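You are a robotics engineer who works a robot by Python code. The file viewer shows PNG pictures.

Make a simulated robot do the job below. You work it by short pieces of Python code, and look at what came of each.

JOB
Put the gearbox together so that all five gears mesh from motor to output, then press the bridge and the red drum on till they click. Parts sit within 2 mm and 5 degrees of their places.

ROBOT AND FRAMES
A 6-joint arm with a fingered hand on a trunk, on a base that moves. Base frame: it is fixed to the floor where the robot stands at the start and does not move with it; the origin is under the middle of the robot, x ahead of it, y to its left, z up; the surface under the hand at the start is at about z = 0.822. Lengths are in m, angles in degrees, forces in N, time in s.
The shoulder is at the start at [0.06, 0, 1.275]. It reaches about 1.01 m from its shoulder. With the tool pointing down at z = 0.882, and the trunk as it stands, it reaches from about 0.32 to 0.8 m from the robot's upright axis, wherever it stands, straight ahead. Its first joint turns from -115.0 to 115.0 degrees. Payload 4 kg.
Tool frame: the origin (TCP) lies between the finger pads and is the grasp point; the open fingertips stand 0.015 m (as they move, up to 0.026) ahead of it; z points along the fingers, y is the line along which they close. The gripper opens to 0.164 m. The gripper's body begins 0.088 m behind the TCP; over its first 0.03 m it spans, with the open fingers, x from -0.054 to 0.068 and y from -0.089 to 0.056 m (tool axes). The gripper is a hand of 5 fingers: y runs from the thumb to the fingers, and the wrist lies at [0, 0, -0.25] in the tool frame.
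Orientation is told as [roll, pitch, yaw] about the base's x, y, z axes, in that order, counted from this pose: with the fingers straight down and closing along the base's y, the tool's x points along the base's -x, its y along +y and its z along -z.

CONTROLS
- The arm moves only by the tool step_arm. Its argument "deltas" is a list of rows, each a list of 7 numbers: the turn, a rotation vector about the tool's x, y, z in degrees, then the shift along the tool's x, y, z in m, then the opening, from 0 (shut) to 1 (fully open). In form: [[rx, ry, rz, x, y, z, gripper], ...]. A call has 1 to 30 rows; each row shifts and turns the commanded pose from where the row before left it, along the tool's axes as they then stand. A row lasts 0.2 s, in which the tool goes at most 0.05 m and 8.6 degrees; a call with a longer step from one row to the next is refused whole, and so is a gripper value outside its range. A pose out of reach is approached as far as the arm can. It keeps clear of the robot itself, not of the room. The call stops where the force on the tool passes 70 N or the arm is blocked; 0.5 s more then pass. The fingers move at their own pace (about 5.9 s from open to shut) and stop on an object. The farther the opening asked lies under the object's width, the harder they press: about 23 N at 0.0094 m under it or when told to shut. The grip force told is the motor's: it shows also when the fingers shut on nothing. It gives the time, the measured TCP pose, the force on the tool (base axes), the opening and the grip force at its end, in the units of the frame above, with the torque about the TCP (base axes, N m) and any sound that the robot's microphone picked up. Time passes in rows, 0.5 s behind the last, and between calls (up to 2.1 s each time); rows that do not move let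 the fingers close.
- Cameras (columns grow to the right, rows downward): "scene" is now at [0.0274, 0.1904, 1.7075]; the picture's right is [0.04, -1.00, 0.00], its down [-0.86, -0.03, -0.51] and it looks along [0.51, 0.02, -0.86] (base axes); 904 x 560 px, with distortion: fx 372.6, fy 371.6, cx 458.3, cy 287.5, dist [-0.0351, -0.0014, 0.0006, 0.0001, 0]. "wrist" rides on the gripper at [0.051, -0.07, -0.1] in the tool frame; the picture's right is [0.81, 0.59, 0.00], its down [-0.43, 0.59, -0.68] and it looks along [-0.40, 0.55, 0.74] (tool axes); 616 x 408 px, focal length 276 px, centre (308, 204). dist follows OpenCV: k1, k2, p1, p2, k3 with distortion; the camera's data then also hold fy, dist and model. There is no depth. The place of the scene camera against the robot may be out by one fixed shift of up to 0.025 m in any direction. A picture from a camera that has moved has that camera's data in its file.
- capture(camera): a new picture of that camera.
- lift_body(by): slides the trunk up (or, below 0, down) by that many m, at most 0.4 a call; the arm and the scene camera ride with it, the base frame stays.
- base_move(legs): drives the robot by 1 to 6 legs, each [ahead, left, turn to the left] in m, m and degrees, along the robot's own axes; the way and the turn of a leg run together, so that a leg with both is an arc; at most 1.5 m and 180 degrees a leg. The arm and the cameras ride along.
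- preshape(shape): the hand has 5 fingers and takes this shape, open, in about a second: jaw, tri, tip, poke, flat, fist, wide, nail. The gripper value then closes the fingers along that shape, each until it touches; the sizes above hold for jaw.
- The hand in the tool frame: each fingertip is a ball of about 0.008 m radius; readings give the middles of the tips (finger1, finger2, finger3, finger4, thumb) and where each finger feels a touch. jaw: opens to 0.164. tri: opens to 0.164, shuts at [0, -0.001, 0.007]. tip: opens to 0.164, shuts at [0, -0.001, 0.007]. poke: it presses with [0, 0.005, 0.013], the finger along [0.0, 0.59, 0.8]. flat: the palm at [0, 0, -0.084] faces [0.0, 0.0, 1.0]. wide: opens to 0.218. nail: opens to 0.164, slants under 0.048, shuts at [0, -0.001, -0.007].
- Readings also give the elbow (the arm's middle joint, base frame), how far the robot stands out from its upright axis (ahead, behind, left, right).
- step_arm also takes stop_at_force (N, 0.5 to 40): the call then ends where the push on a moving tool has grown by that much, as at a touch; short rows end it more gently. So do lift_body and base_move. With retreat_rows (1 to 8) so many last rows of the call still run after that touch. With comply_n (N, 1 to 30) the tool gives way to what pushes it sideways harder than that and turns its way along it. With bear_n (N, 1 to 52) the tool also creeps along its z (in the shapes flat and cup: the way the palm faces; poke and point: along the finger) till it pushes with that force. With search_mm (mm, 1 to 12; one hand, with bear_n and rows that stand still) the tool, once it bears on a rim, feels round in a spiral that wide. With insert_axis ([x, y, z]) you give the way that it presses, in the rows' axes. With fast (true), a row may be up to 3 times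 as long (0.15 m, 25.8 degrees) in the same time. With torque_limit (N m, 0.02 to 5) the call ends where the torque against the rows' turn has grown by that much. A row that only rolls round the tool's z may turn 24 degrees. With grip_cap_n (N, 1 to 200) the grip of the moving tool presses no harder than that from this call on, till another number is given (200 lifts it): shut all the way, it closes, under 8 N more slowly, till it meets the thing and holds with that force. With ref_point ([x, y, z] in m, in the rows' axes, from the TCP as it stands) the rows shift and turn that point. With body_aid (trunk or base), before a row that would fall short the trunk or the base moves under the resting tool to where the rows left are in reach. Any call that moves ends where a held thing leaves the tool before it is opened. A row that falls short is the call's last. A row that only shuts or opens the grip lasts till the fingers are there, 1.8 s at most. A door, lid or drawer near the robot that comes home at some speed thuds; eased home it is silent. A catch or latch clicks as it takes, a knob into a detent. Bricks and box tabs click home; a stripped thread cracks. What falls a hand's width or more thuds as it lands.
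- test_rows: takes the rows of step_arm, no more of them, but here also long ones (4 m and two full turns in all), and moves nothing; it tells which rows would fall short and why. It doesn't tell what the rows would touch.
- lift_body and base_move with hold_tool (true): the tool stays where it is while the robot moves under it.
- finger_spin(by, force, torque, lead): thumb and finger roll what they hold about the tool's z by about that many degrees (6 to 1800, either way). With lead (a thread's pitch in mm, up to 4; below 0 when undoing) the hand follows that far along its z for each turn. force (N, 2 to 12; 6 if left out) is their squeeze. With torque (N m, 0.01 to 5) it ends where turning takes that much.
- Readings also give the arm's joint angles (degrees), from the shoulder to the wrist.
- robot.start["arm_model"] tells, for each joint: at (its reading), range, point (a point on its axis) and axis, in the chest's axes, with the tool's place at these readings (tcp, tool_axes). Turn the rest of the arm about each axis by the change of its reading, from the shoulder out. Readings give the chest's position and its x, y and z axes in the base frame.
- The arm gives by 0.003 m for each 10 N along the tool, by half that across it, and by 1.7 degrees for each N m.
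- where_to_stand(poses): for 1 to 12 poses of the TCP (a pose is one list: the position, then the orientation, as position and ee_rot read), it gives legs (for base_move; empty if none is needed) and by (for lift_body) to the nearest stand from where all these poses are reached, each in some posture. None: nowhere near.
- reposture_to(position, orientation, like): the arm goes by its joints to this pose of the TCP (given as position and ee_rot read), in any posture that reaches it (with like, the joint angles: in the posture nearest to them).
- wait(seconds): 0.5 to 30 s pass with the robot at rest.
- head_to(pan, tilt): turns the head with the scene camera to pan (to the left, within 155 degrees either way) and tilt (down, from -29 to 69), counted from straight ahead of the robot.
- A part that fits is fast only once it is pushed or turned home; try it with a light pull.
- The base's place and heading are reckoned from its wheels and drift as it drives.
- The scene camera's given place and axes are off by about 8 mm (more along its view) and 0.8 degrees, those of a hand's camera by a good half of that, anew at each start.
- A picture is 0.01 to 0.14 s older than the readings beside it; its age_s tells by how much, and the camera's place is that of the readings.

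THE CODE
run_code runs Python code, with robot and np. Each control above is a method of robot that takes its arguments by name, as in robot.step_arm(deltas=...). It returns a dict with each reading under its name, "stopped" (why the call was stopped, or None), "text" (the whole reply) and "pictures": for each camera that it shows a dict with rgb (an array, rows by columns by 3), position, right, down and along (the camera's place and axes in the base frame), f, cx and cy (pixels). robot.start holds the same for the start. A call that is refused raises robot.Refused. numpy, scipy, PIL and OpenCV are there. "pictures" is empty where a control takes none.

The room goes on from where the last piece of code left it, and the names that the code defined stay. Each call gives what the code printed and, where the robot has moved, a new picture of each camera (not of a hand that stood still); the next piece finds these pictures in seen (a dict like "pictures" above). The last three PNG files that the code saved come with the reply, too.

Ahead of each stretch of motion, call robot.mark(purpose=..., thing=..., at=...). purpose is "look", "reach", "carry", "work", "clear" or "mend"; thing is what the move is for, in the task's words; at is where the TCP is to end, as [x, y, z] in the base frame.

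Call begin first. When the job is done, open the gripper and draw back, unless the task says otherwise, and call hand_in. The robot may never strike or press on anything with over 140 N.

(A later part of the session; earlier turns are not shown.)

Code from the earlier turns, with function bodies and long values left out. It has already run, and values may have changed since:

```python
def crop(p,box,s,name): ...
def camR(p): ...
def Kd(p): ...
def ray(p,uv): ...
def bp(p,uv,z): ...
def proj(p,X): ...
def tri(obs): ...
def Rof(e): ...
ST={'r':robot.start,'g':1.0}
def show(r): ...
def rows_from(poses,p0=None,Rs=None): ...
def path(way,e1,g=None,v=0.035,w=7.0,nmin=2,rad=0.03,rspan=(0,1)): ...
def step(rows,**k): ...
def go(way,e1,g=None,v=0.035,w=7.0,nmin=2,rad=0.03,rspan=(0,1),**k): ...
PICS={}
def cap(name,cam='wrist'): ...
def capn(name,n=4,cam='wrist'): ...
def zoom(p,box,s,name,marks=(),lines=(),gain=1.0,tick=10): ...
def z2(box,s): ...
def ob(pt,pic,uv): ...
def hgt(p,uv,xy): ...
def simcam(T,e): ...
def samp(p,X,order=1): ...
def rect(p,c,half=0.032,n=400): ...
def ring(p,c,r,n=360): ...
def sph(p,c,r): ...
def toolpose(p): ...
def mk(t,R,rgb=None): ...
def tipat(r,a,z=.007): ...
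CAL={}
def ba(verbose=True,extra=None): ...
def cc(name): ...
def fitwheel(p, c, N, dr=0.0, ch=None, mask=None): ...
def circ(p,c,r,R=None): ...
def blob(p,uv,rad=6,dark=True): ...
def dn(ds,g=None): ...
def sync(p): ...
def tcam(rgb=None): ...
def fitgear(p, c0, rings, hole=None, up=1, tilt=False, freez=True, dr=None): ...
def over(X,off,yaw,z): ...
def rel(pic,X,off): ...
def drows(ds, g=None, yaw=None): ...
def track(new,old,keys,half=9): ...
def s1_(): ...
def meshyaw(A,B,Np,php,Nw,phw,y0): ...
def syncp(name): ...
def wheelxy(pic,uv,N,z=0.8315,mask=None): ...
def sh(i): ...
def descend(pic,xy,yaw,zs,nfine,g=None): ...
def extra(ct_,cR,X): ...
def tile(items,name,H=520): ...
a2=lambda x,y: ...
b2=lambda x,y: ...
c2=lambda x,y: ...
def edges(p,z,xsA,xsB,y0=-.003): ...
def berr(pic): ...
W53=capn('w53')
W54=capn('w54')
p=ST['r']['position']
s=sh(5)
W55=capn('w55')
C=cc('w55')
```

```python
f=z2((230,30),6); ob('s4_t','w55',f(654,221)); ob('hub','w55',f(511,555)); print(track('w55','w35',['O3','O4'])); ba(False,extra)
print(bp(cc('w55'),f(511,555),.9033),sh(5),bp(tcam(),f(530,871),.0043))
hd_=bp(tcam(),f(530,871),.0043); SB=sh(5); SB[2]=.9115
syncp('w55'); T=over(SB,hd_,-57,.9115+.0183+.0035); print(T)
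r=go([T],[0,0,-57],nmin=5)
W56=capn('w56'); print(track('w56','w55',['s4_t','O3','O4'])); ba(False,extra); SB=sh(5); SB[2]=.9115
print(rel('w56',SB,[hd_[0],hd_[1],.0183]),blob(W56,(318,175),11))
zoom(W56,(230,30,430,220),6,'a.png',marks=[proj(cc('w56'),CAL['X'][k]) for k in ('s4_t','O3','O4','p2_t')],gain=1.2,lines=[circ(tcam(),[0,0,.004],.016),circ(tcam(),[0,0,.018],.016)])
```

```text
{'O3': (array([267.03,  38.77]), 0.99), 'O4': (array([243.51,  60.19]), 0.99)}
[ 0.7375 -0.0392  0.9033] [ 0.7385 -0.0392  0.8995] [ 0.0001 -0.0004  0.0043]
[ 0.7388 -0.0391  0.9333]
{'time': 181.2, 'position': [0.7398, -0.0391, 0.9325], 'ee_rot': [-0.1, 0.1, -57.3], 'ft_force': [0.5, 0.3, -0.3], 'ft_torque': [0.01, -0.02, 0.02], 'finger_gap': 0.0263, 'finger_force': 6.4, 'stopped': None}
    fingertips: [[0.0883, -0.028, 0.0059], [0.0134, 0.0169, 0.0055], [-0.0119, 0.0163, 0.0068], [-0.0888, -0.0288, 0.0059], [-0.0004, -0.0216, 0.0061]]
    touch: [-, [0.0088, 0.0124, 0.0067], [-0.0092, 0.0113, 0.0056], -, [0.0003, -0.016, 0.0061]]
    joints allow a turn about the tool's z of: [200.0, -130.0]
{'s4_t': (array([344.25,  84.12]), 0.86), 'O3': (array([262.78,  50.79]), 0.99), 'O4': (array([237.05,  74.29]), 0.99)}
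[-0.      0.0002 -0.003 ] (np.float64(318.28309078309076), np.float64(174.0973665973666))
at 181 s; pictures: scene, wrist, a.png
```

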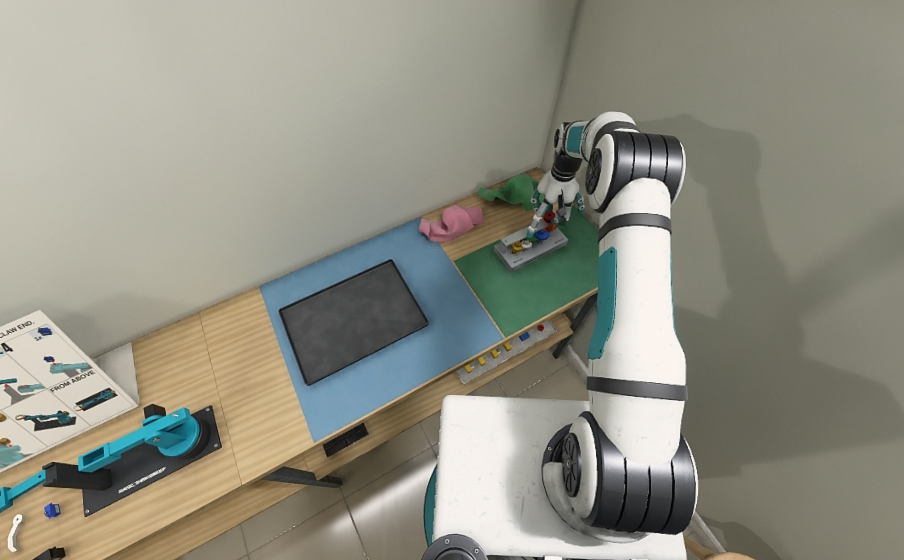

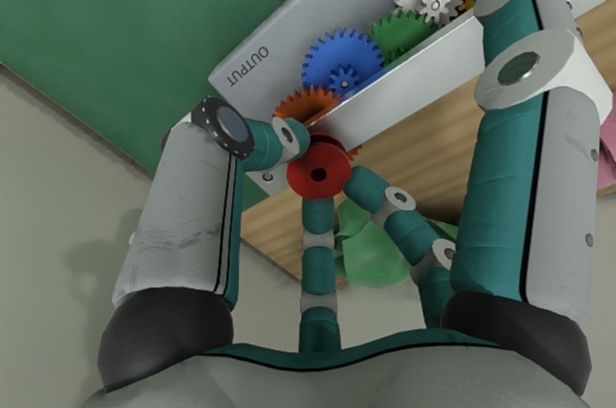

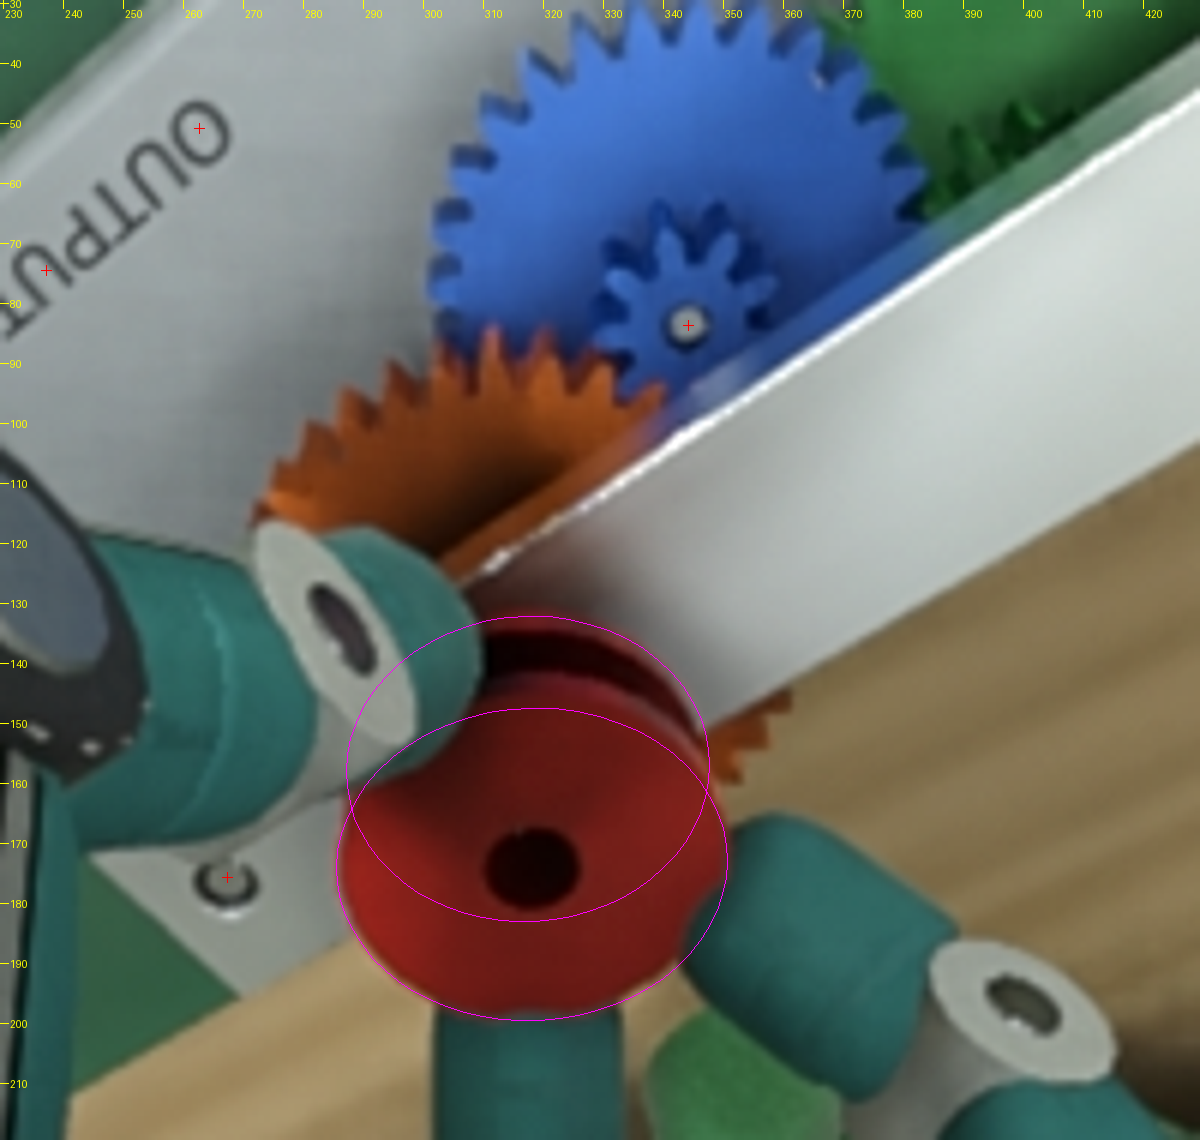

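```python
r=step(drows([(-.5,.2,-.7)]+[(0,0,-.9)]*18),stop_at_force=4)
W57=capn('w57'); print(track('w57','w56',['s4_t','O3'])); ba(False,extra); SB=sh(5); SB[2]=.9115
print(rel('w57',SB,[hd_[0],hd_[1],.0183]),blob(W57,(318,175),11),CAL['tp']['w57'][0])
zoom(W57,(230,50,430,240),6,'a.png',gain=1.3,lines=[circ(tcam(),[0,0,.004],.016),circ(tcam(),[0,0,.018],.016)])
```

```text
{'time': 185.5, 'position': [0.7394, -0.0401, 0.9196], 'ee_rot': [-0.1, 0.0, -57.3], 'ft_force': [0.5, -1.1, -0.2], 'ft_torque': [0.02, -0.03, 0.01], 'finger_gap': 0.0266, 'finger_force': 8.7, 'stopped': "stopped in row 19: the force on the tool changed by as much as was asked; the commanded pose now lies on the row's line, as far along as the tool got"}
    fingertips: [[0.0883, -0.028, 0.0059], [0.0119, 0.0164, 0.0065], [-0.0108, 0.0145, 0.005], [-0.0888, -0.0288, 0.0059], [0.0001, -0.02, 0.0064]]
    touch: [-, [0.0089, 0.0116, 0.0042], [-0.009, 0.0105, 0.0061], -, [0.0, -0.0159, 0.0048]]
    joints allow a turn about the tool's z of: [200.0, -130.0]
    heard: snap
    stopped in row 19: the force on the tool changed by as much as was asked; the commanded pose now lies on the row's line, as far along as the tool got
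{'s4_t': (array([346.95,  95.67]), 0.86), 'O3': (array([259.87,  57.9 ]), 1.0)}
[0.0001 0.0002 0.0112] (np.float64(318.62381124352953), np.float64(179.45726495726495)) [ 0.7388 -0.0393  0.9186]
at 185 s; pictures: scene, wrist, a.png
```

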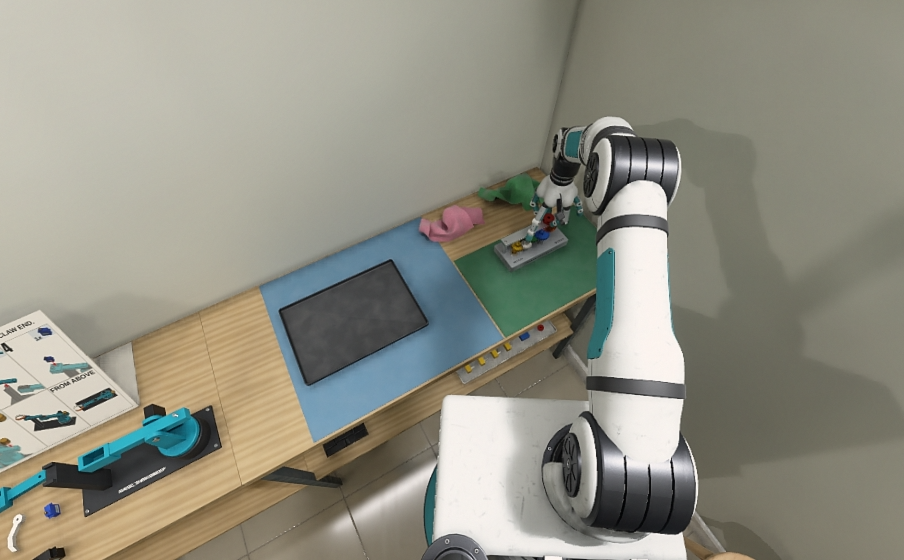

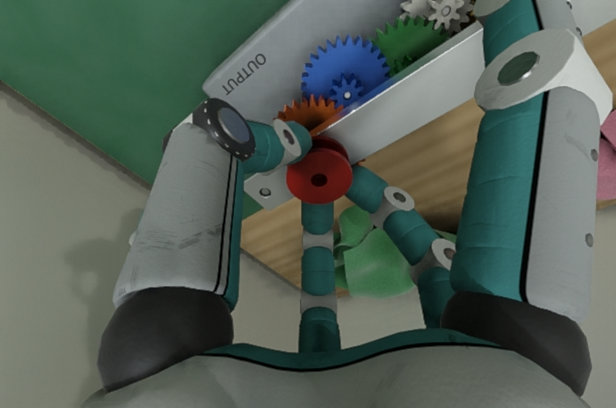

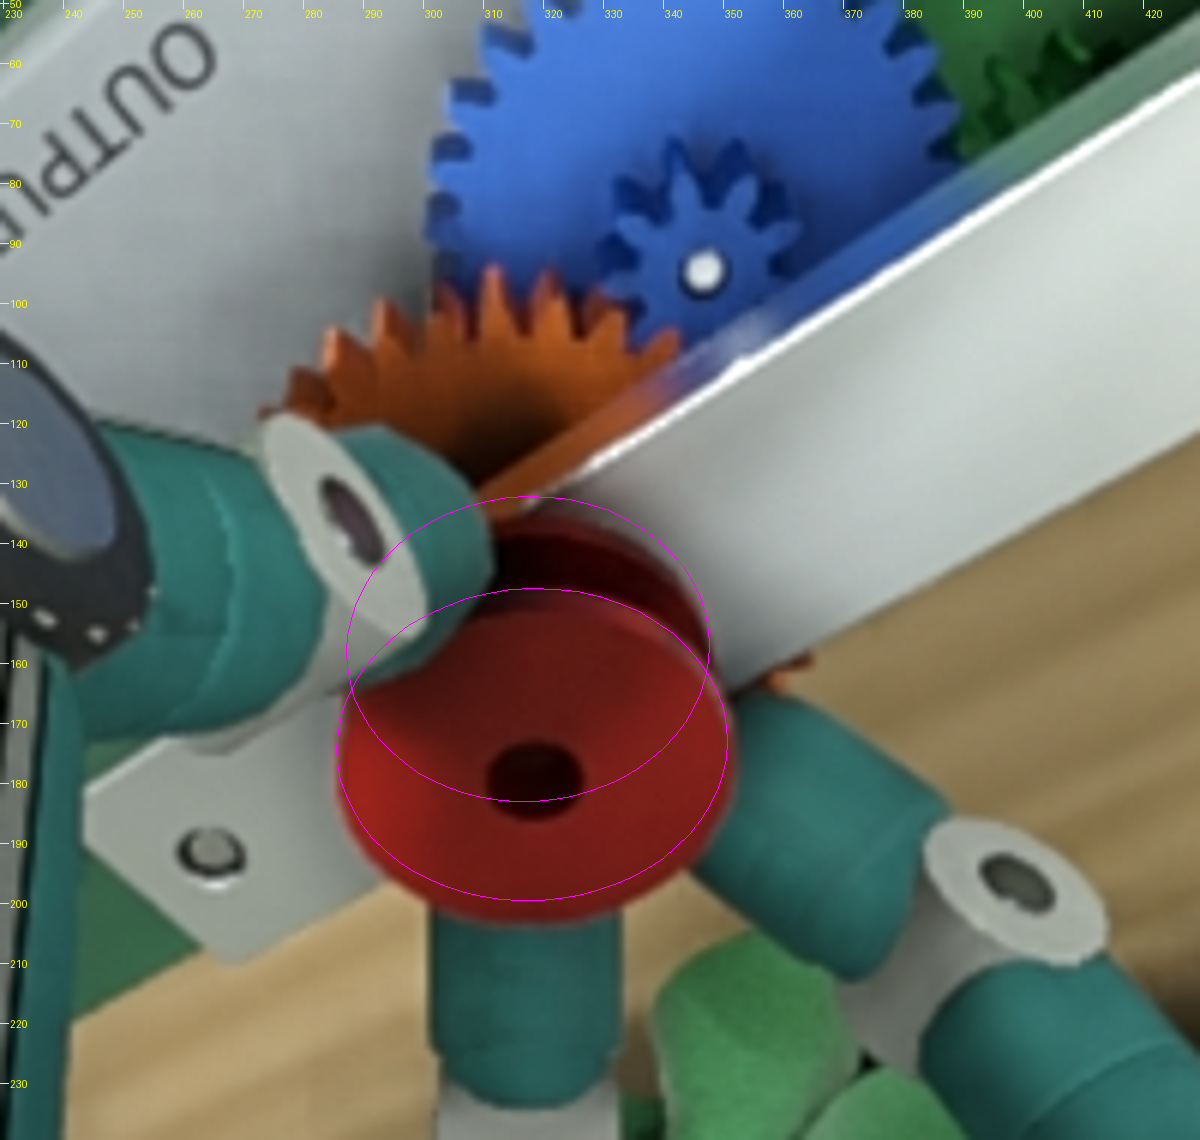

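```python
robot.mark(purpose='work',thing='red drum',at=[0.7388,-0.0393,0.921])
r=step(dn([-.8,-.8,-.8,0,0,0]))
W58=capn('w58'); print(track('w58','w57',['s4_t','O3'])); ba(False,extra)
print(blob(W58,(318,178),11),CAL['tp']['w58'][0])
for n in ('w57','w58'):
    C=cc(n); h=blob(PICS[n],(318,178),11); print(n,'drum top',hgt(C,h,sh(5)))
zoom(W58,(230,50,430,240),6,'a.png',gain=1.3,lines=[circ(cc('w58'),sh(5)-[0,0,.007],.0285)])
```

```text
{'time': 186.7, 'position': [0.7386, -0.0375, 0.9221], 'ee_rot': [-0.1, 0.0, -57.3], 'ft_force': [1.2, -0.8, -1.3], 'ft_torque': [-0.01, -0.01, 0.01], 'finger_gap': 0.0265, 'finger_force': 9.0, 'stopped': None}
    mean force: [0.79, -1.1, -1.43]
    fingertips: [[0.0883, -0.028, 0.0059], [0.0119, 0.0164, 0.0065], [-0.0108, 0.0145, 0.005], [-0.0888, -0.0288, 0.0059], [0.0001, -0.02, 0.0064]]
    touch: [-, [0.0085, 0.0117, 0.0038], [-0.0091, 0.011, 0.0051], -, [-0.0005, -0.0164, 0.0042]]
    joints allow a turn about the tool's z of: [200.0, -130.0]
{'s4_t': (array([346.61,  94.18]), 0.94), 'O3': (array([260.57,  56.99]), 0.99)}
(np.float64(318.57348703170027), np.float64(179.40284067517496)) [ 0.7384 -0.0392  0.9213]
w57 drum top 0.9179358178101338
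w58 drum top 0.9201062707574784
at 187 s; pictures: scene, wrist, a.png
```

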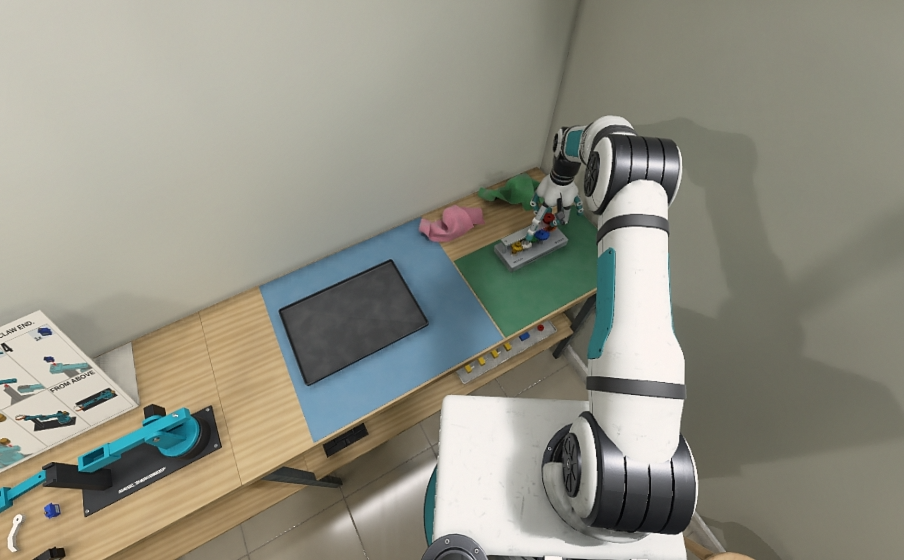

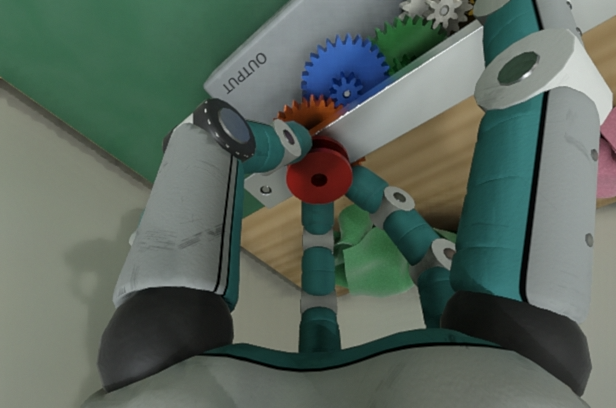

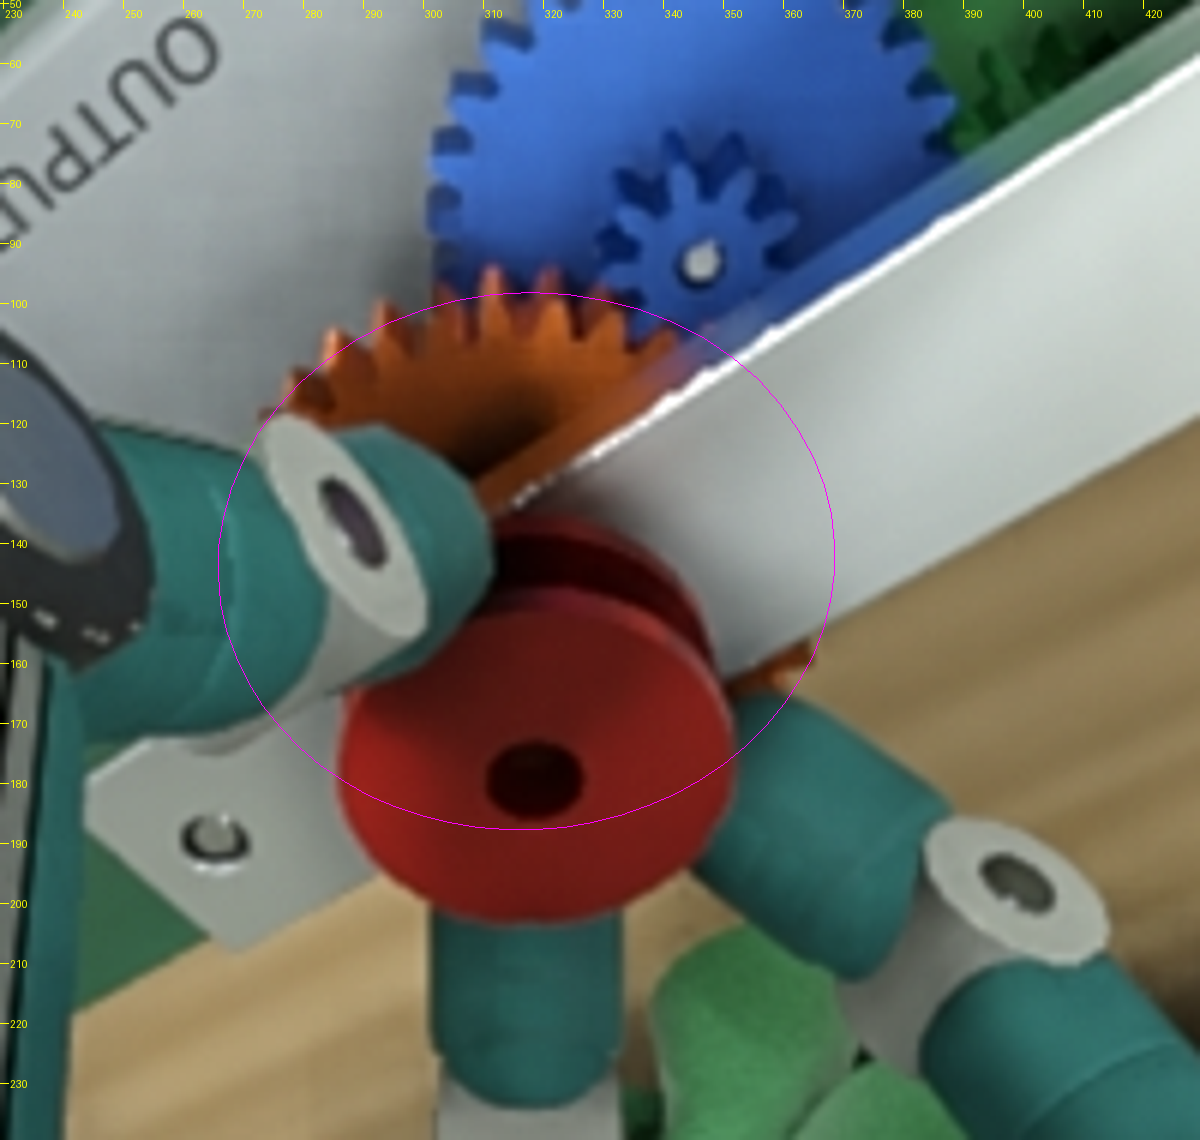

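```python
r=step(dn([.8]*7),stop_at_force=3.5)
robot.mark(purpose='clear',thing='red drum',at=[0.68,-0.01,0.99])
r=step(dn([0,0,0],g=0.046/0.164))
W59=capn('w59'); print(track('w59','w57',['s4_t','O3'])); ba(False,extra)
C=cc('w59'); h=blob(W59,(318,178),11); print('drum top',hgt(C,h,sh(5)))
zoom(W59,(230,50,430,240),6,'a.png',gain=1.3,lines=[circ(C,sh(5)-[0,0,.007],.0285)])
```

```text
{'time': 188.8, 'position': [0.7394, -0.0401, 0.9203], 'ee_rot': [-0.1, 0.0, -57.3], 'ft_force': [-0.6, 1.2, 1.7], 'ft_torque': [0.01, -0.01, 0.03], 'finger_gap': 0.0262, 'finger_force': 8.8, 'stopped': "stopped in row 7: the force on the tool changed by as much as was asked; the commanded pose now lies on the row's line, as far along as the tool got"}
    fingertips: [[0.0883, -0.028, 0.0059], [0.0119, 0.0164, 0.0065], [-0.0108, 0.0145, 0.005], [-0.0888, -0.0288, 0.0059], [0.0001, -0.02, 0.0064]]
    touch: [-, [0.0097, 0.0125, 0.0047], [-0.0089, 0.0117, 0.0072], -, [0.0003, -0.016, 0.0057]]
    joints allow a turn about the tool's z of: [200.0, -130.0]
    stopped in row 7: the force on the tool changed by as much as was asked; the commanded pose now lies on the row's line, as far along as the tool got
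{'time': 190.5, 'position': [0.7385, -0.0405, 0.9199], 'ee_rot': [-0.1, 0.0, -57.3], 'ft_force': [0.6, -0.8, -0.4], 'ft_torque': [0.0, 0.0, 0.02], 'finger_gap': 0.0467, 'finger_force': 0.0, 'stopped': None}
    mean force: [0.29, 0.05, 0.43]
    fingertips: [[0.1122, -0.0366, -0.0101], [0.018, 0.0254, 0.0065], [-0.0183, 0.0248, 0.0065], [-0.113, -0.0354, -0.0108], [0.0004, -0.031, 0.0053]]
    joints allow a turn about the tool's z of: [200.0, -130.0]
{'s4_t': (array([347.31,  96.52]), 0.99), 'O3': (array([260.4 ,  58.65]), 1.0)}
drum top 0.9177927206260788
at 191 s; pictures: scene, wrist, a.png
```

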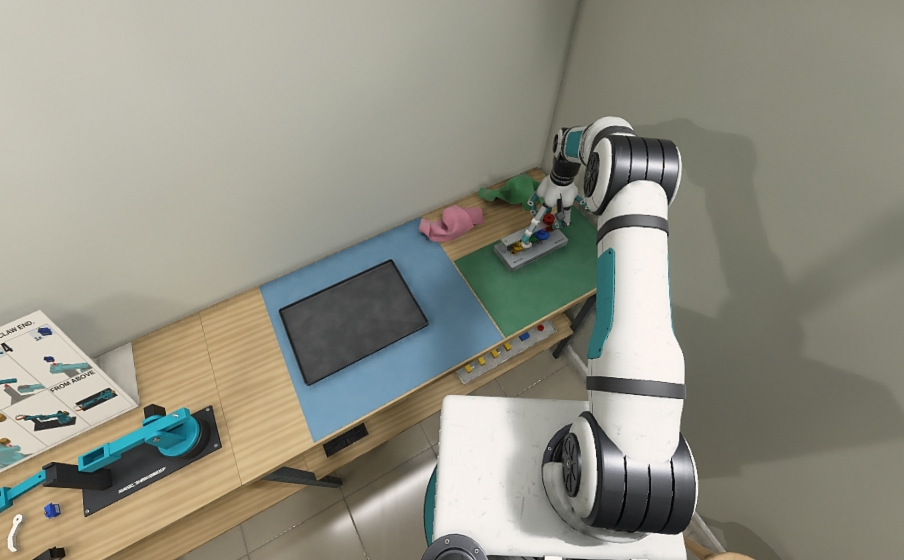

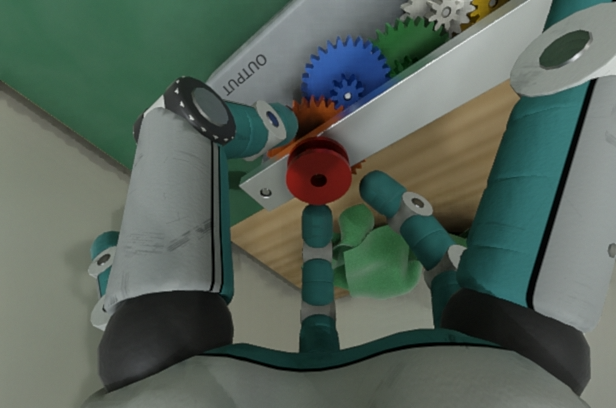

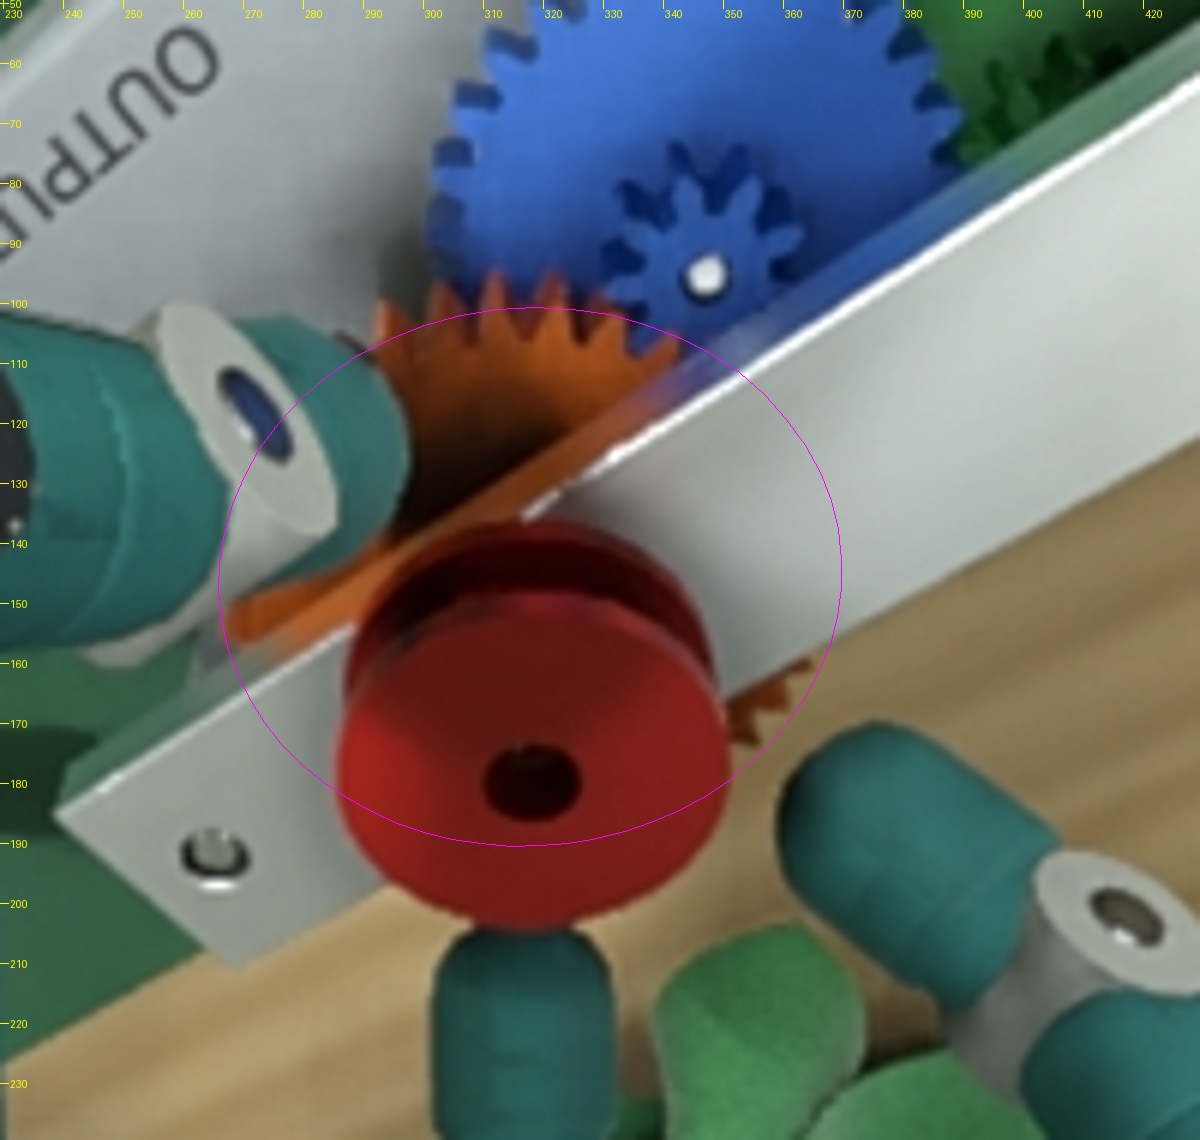

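```python
robot.mark(purpose='clear',thing='gearbox',at=[0.65,-0.02,1.02])
p=ST['r']['position']
rows=path([[p[0],p[1],0.985],[0.65,-0.02,1.02]],[0,0,-30],g=1.0,rad=0.025,nmin=19,rspan=(.3,1))
r=step(rows)
W60=capn('w60'); C=cc('w60'); print(track('w60','w30',['O3','O4','O1']),track('w60','w15',['O2'])); ba(False,extra); C=cc('w60')
zoom(W60,(180,60,450,220),5,'a.png',gain=1.2,tick=20)
zoom(W60,(180,60,450,220),5,'b.png',gain=1.2,tick=20,lines=[circ(C,sh(i)-[0,0,.007],(N*.75+1.5)*1e-3) for i,N in zip(range(1,6),(24,20,32,28,36))]+[circ(C,np.r_[sh(5)[:2],.9178],.016)])
S=capn('s60',3,'scene'); zoom(S,(400,150,650,320),5,'c.png',tick=50)
```

```text
{'time': 194.8, 'position': [0.6495, -0.0184, 1.0192], 'ee_rot': [0.0, -0.3, -30.0], 'ft_force': [0.3, 0.0, -0.4], 'ft_torque': [0.01, 0.0, 0.03], 'finger_gap': 0.1642, 'finger_force': 0.0, 'stopped': None}
    fingertips: [[0.1122, -0.0366, -0.0101], [0.0531, 0.0729, 0.0072], [-0.0529, 0.0722, 0.0066], [-0.1127, -0.0363, -0.0112], [-0.0005, -0.0907, 0.0068]]
    joints allow a turn about the tool's z of: [230.0, -110.0]
{'O3': (array([245.51,  96.34]), 0.83), 'O4': (array([223.92, 100.31]), 0.88), 'O1': (array([374.31,  79.91]), 0.91)} {'O2': (array([387.08,  77.83]), 0.9)}
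at 195 s; pictures: scene, wrist, a.png, b.png, c.png
```

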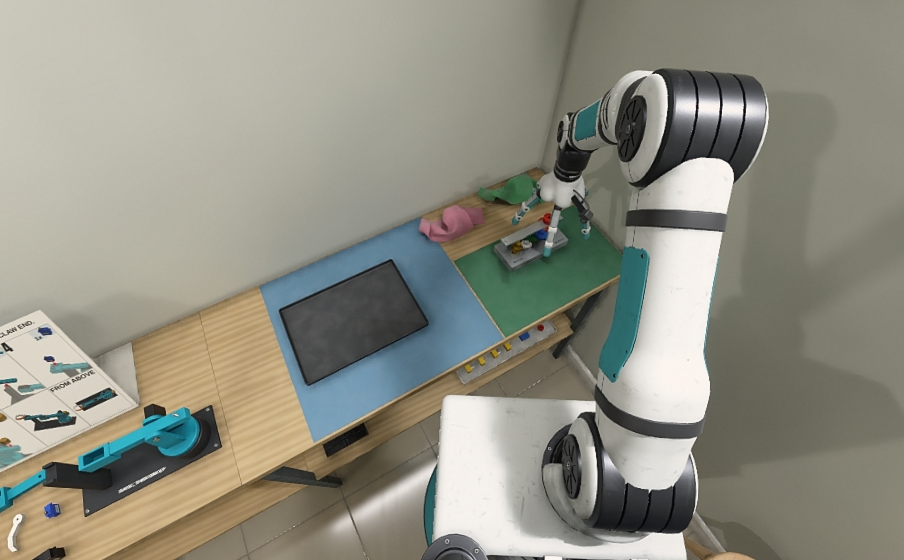

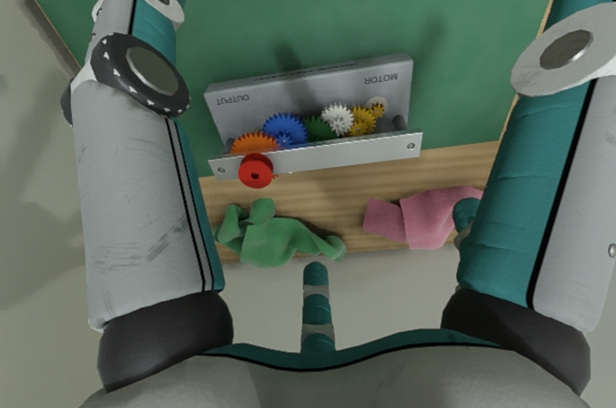

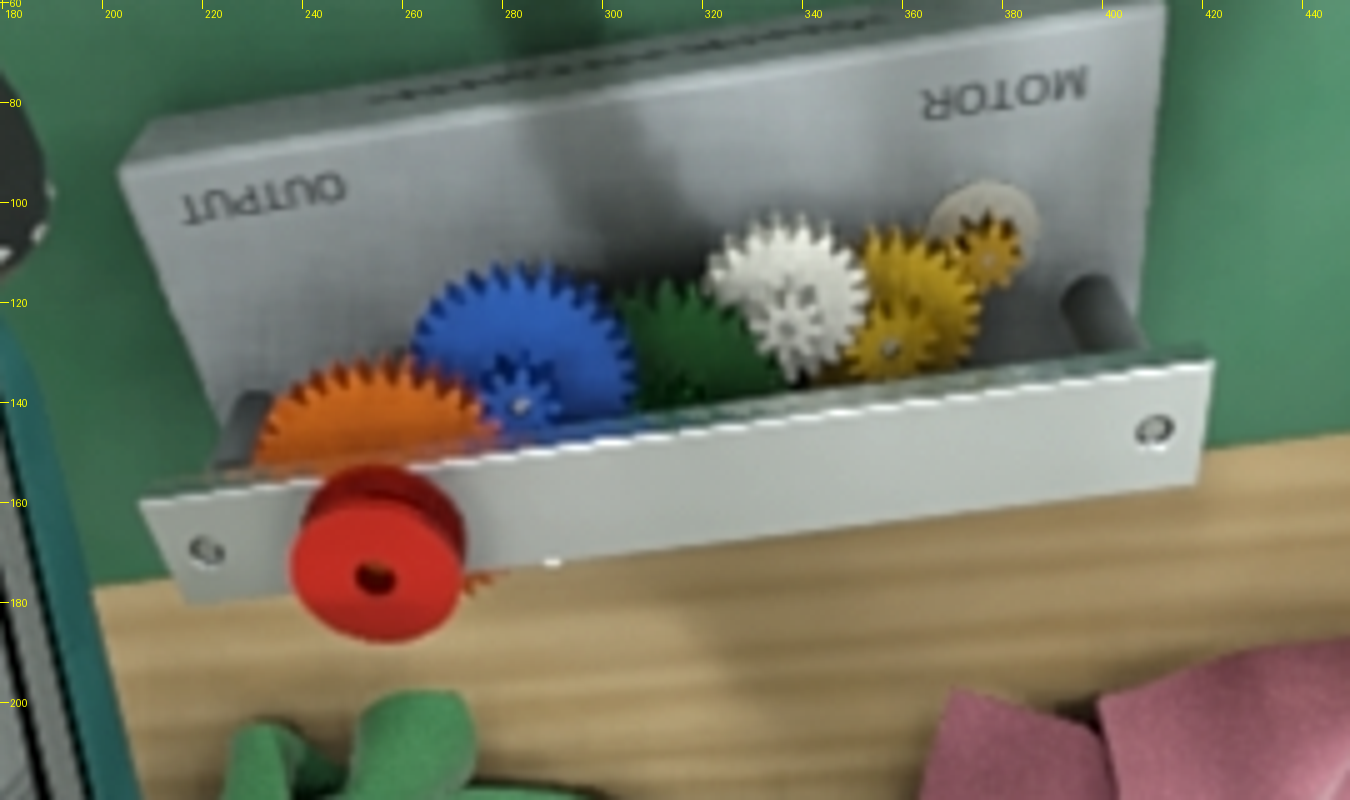

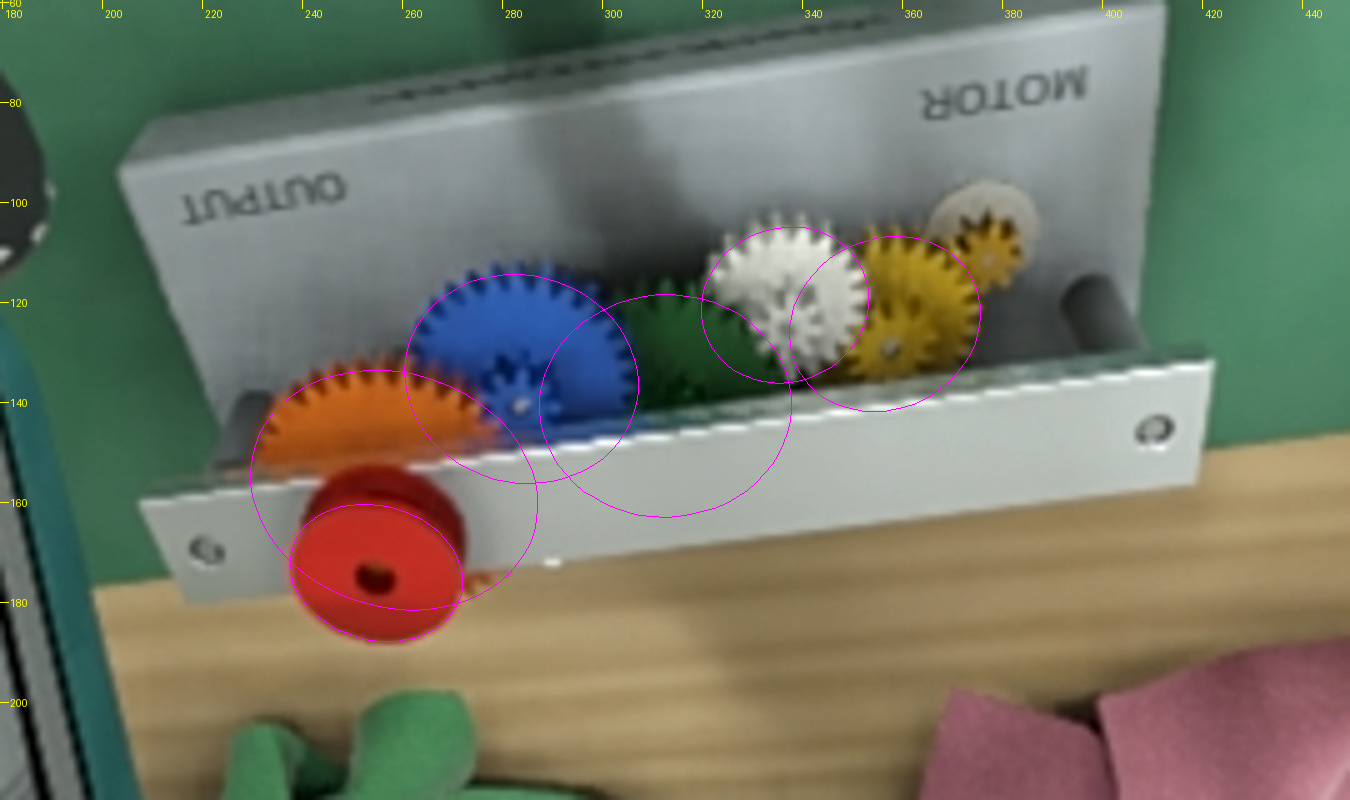

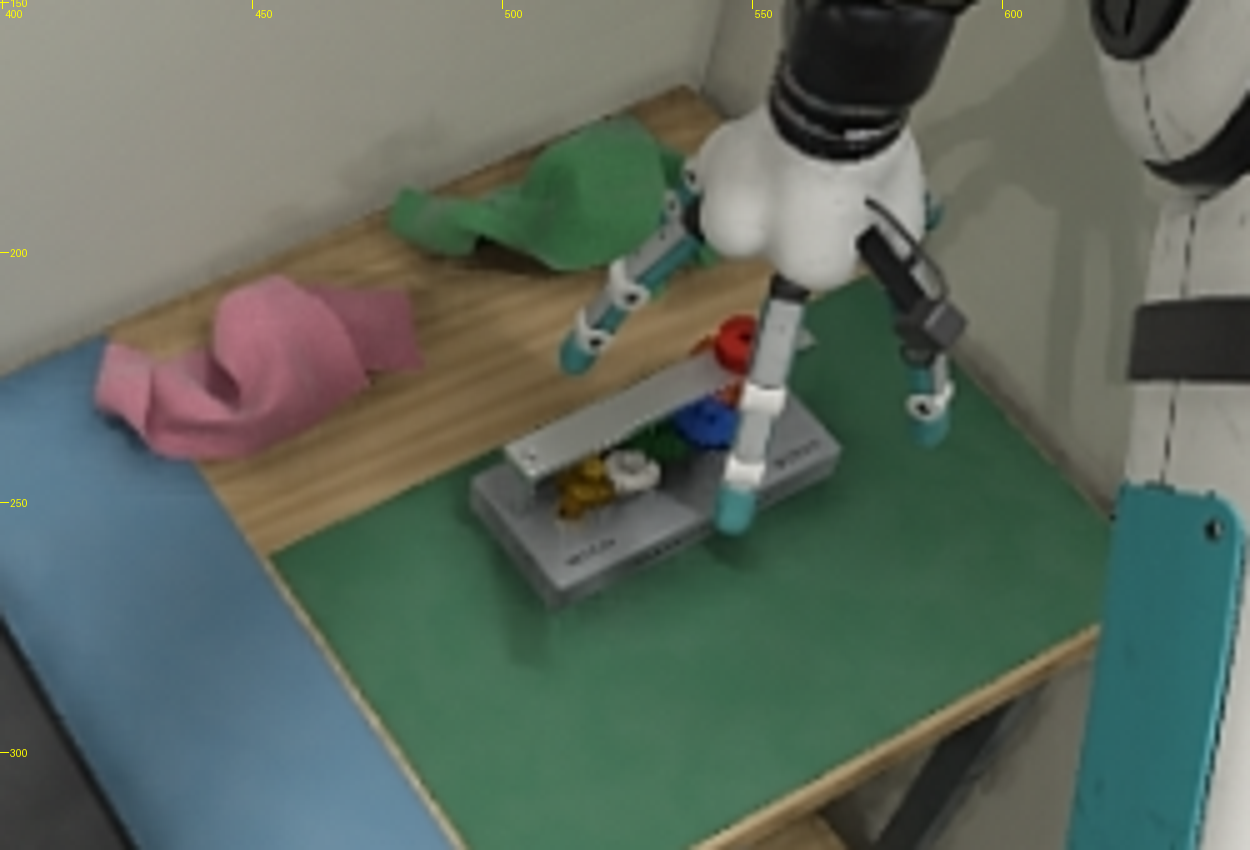

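Request:
hand_in()

```text
Handed in.
```

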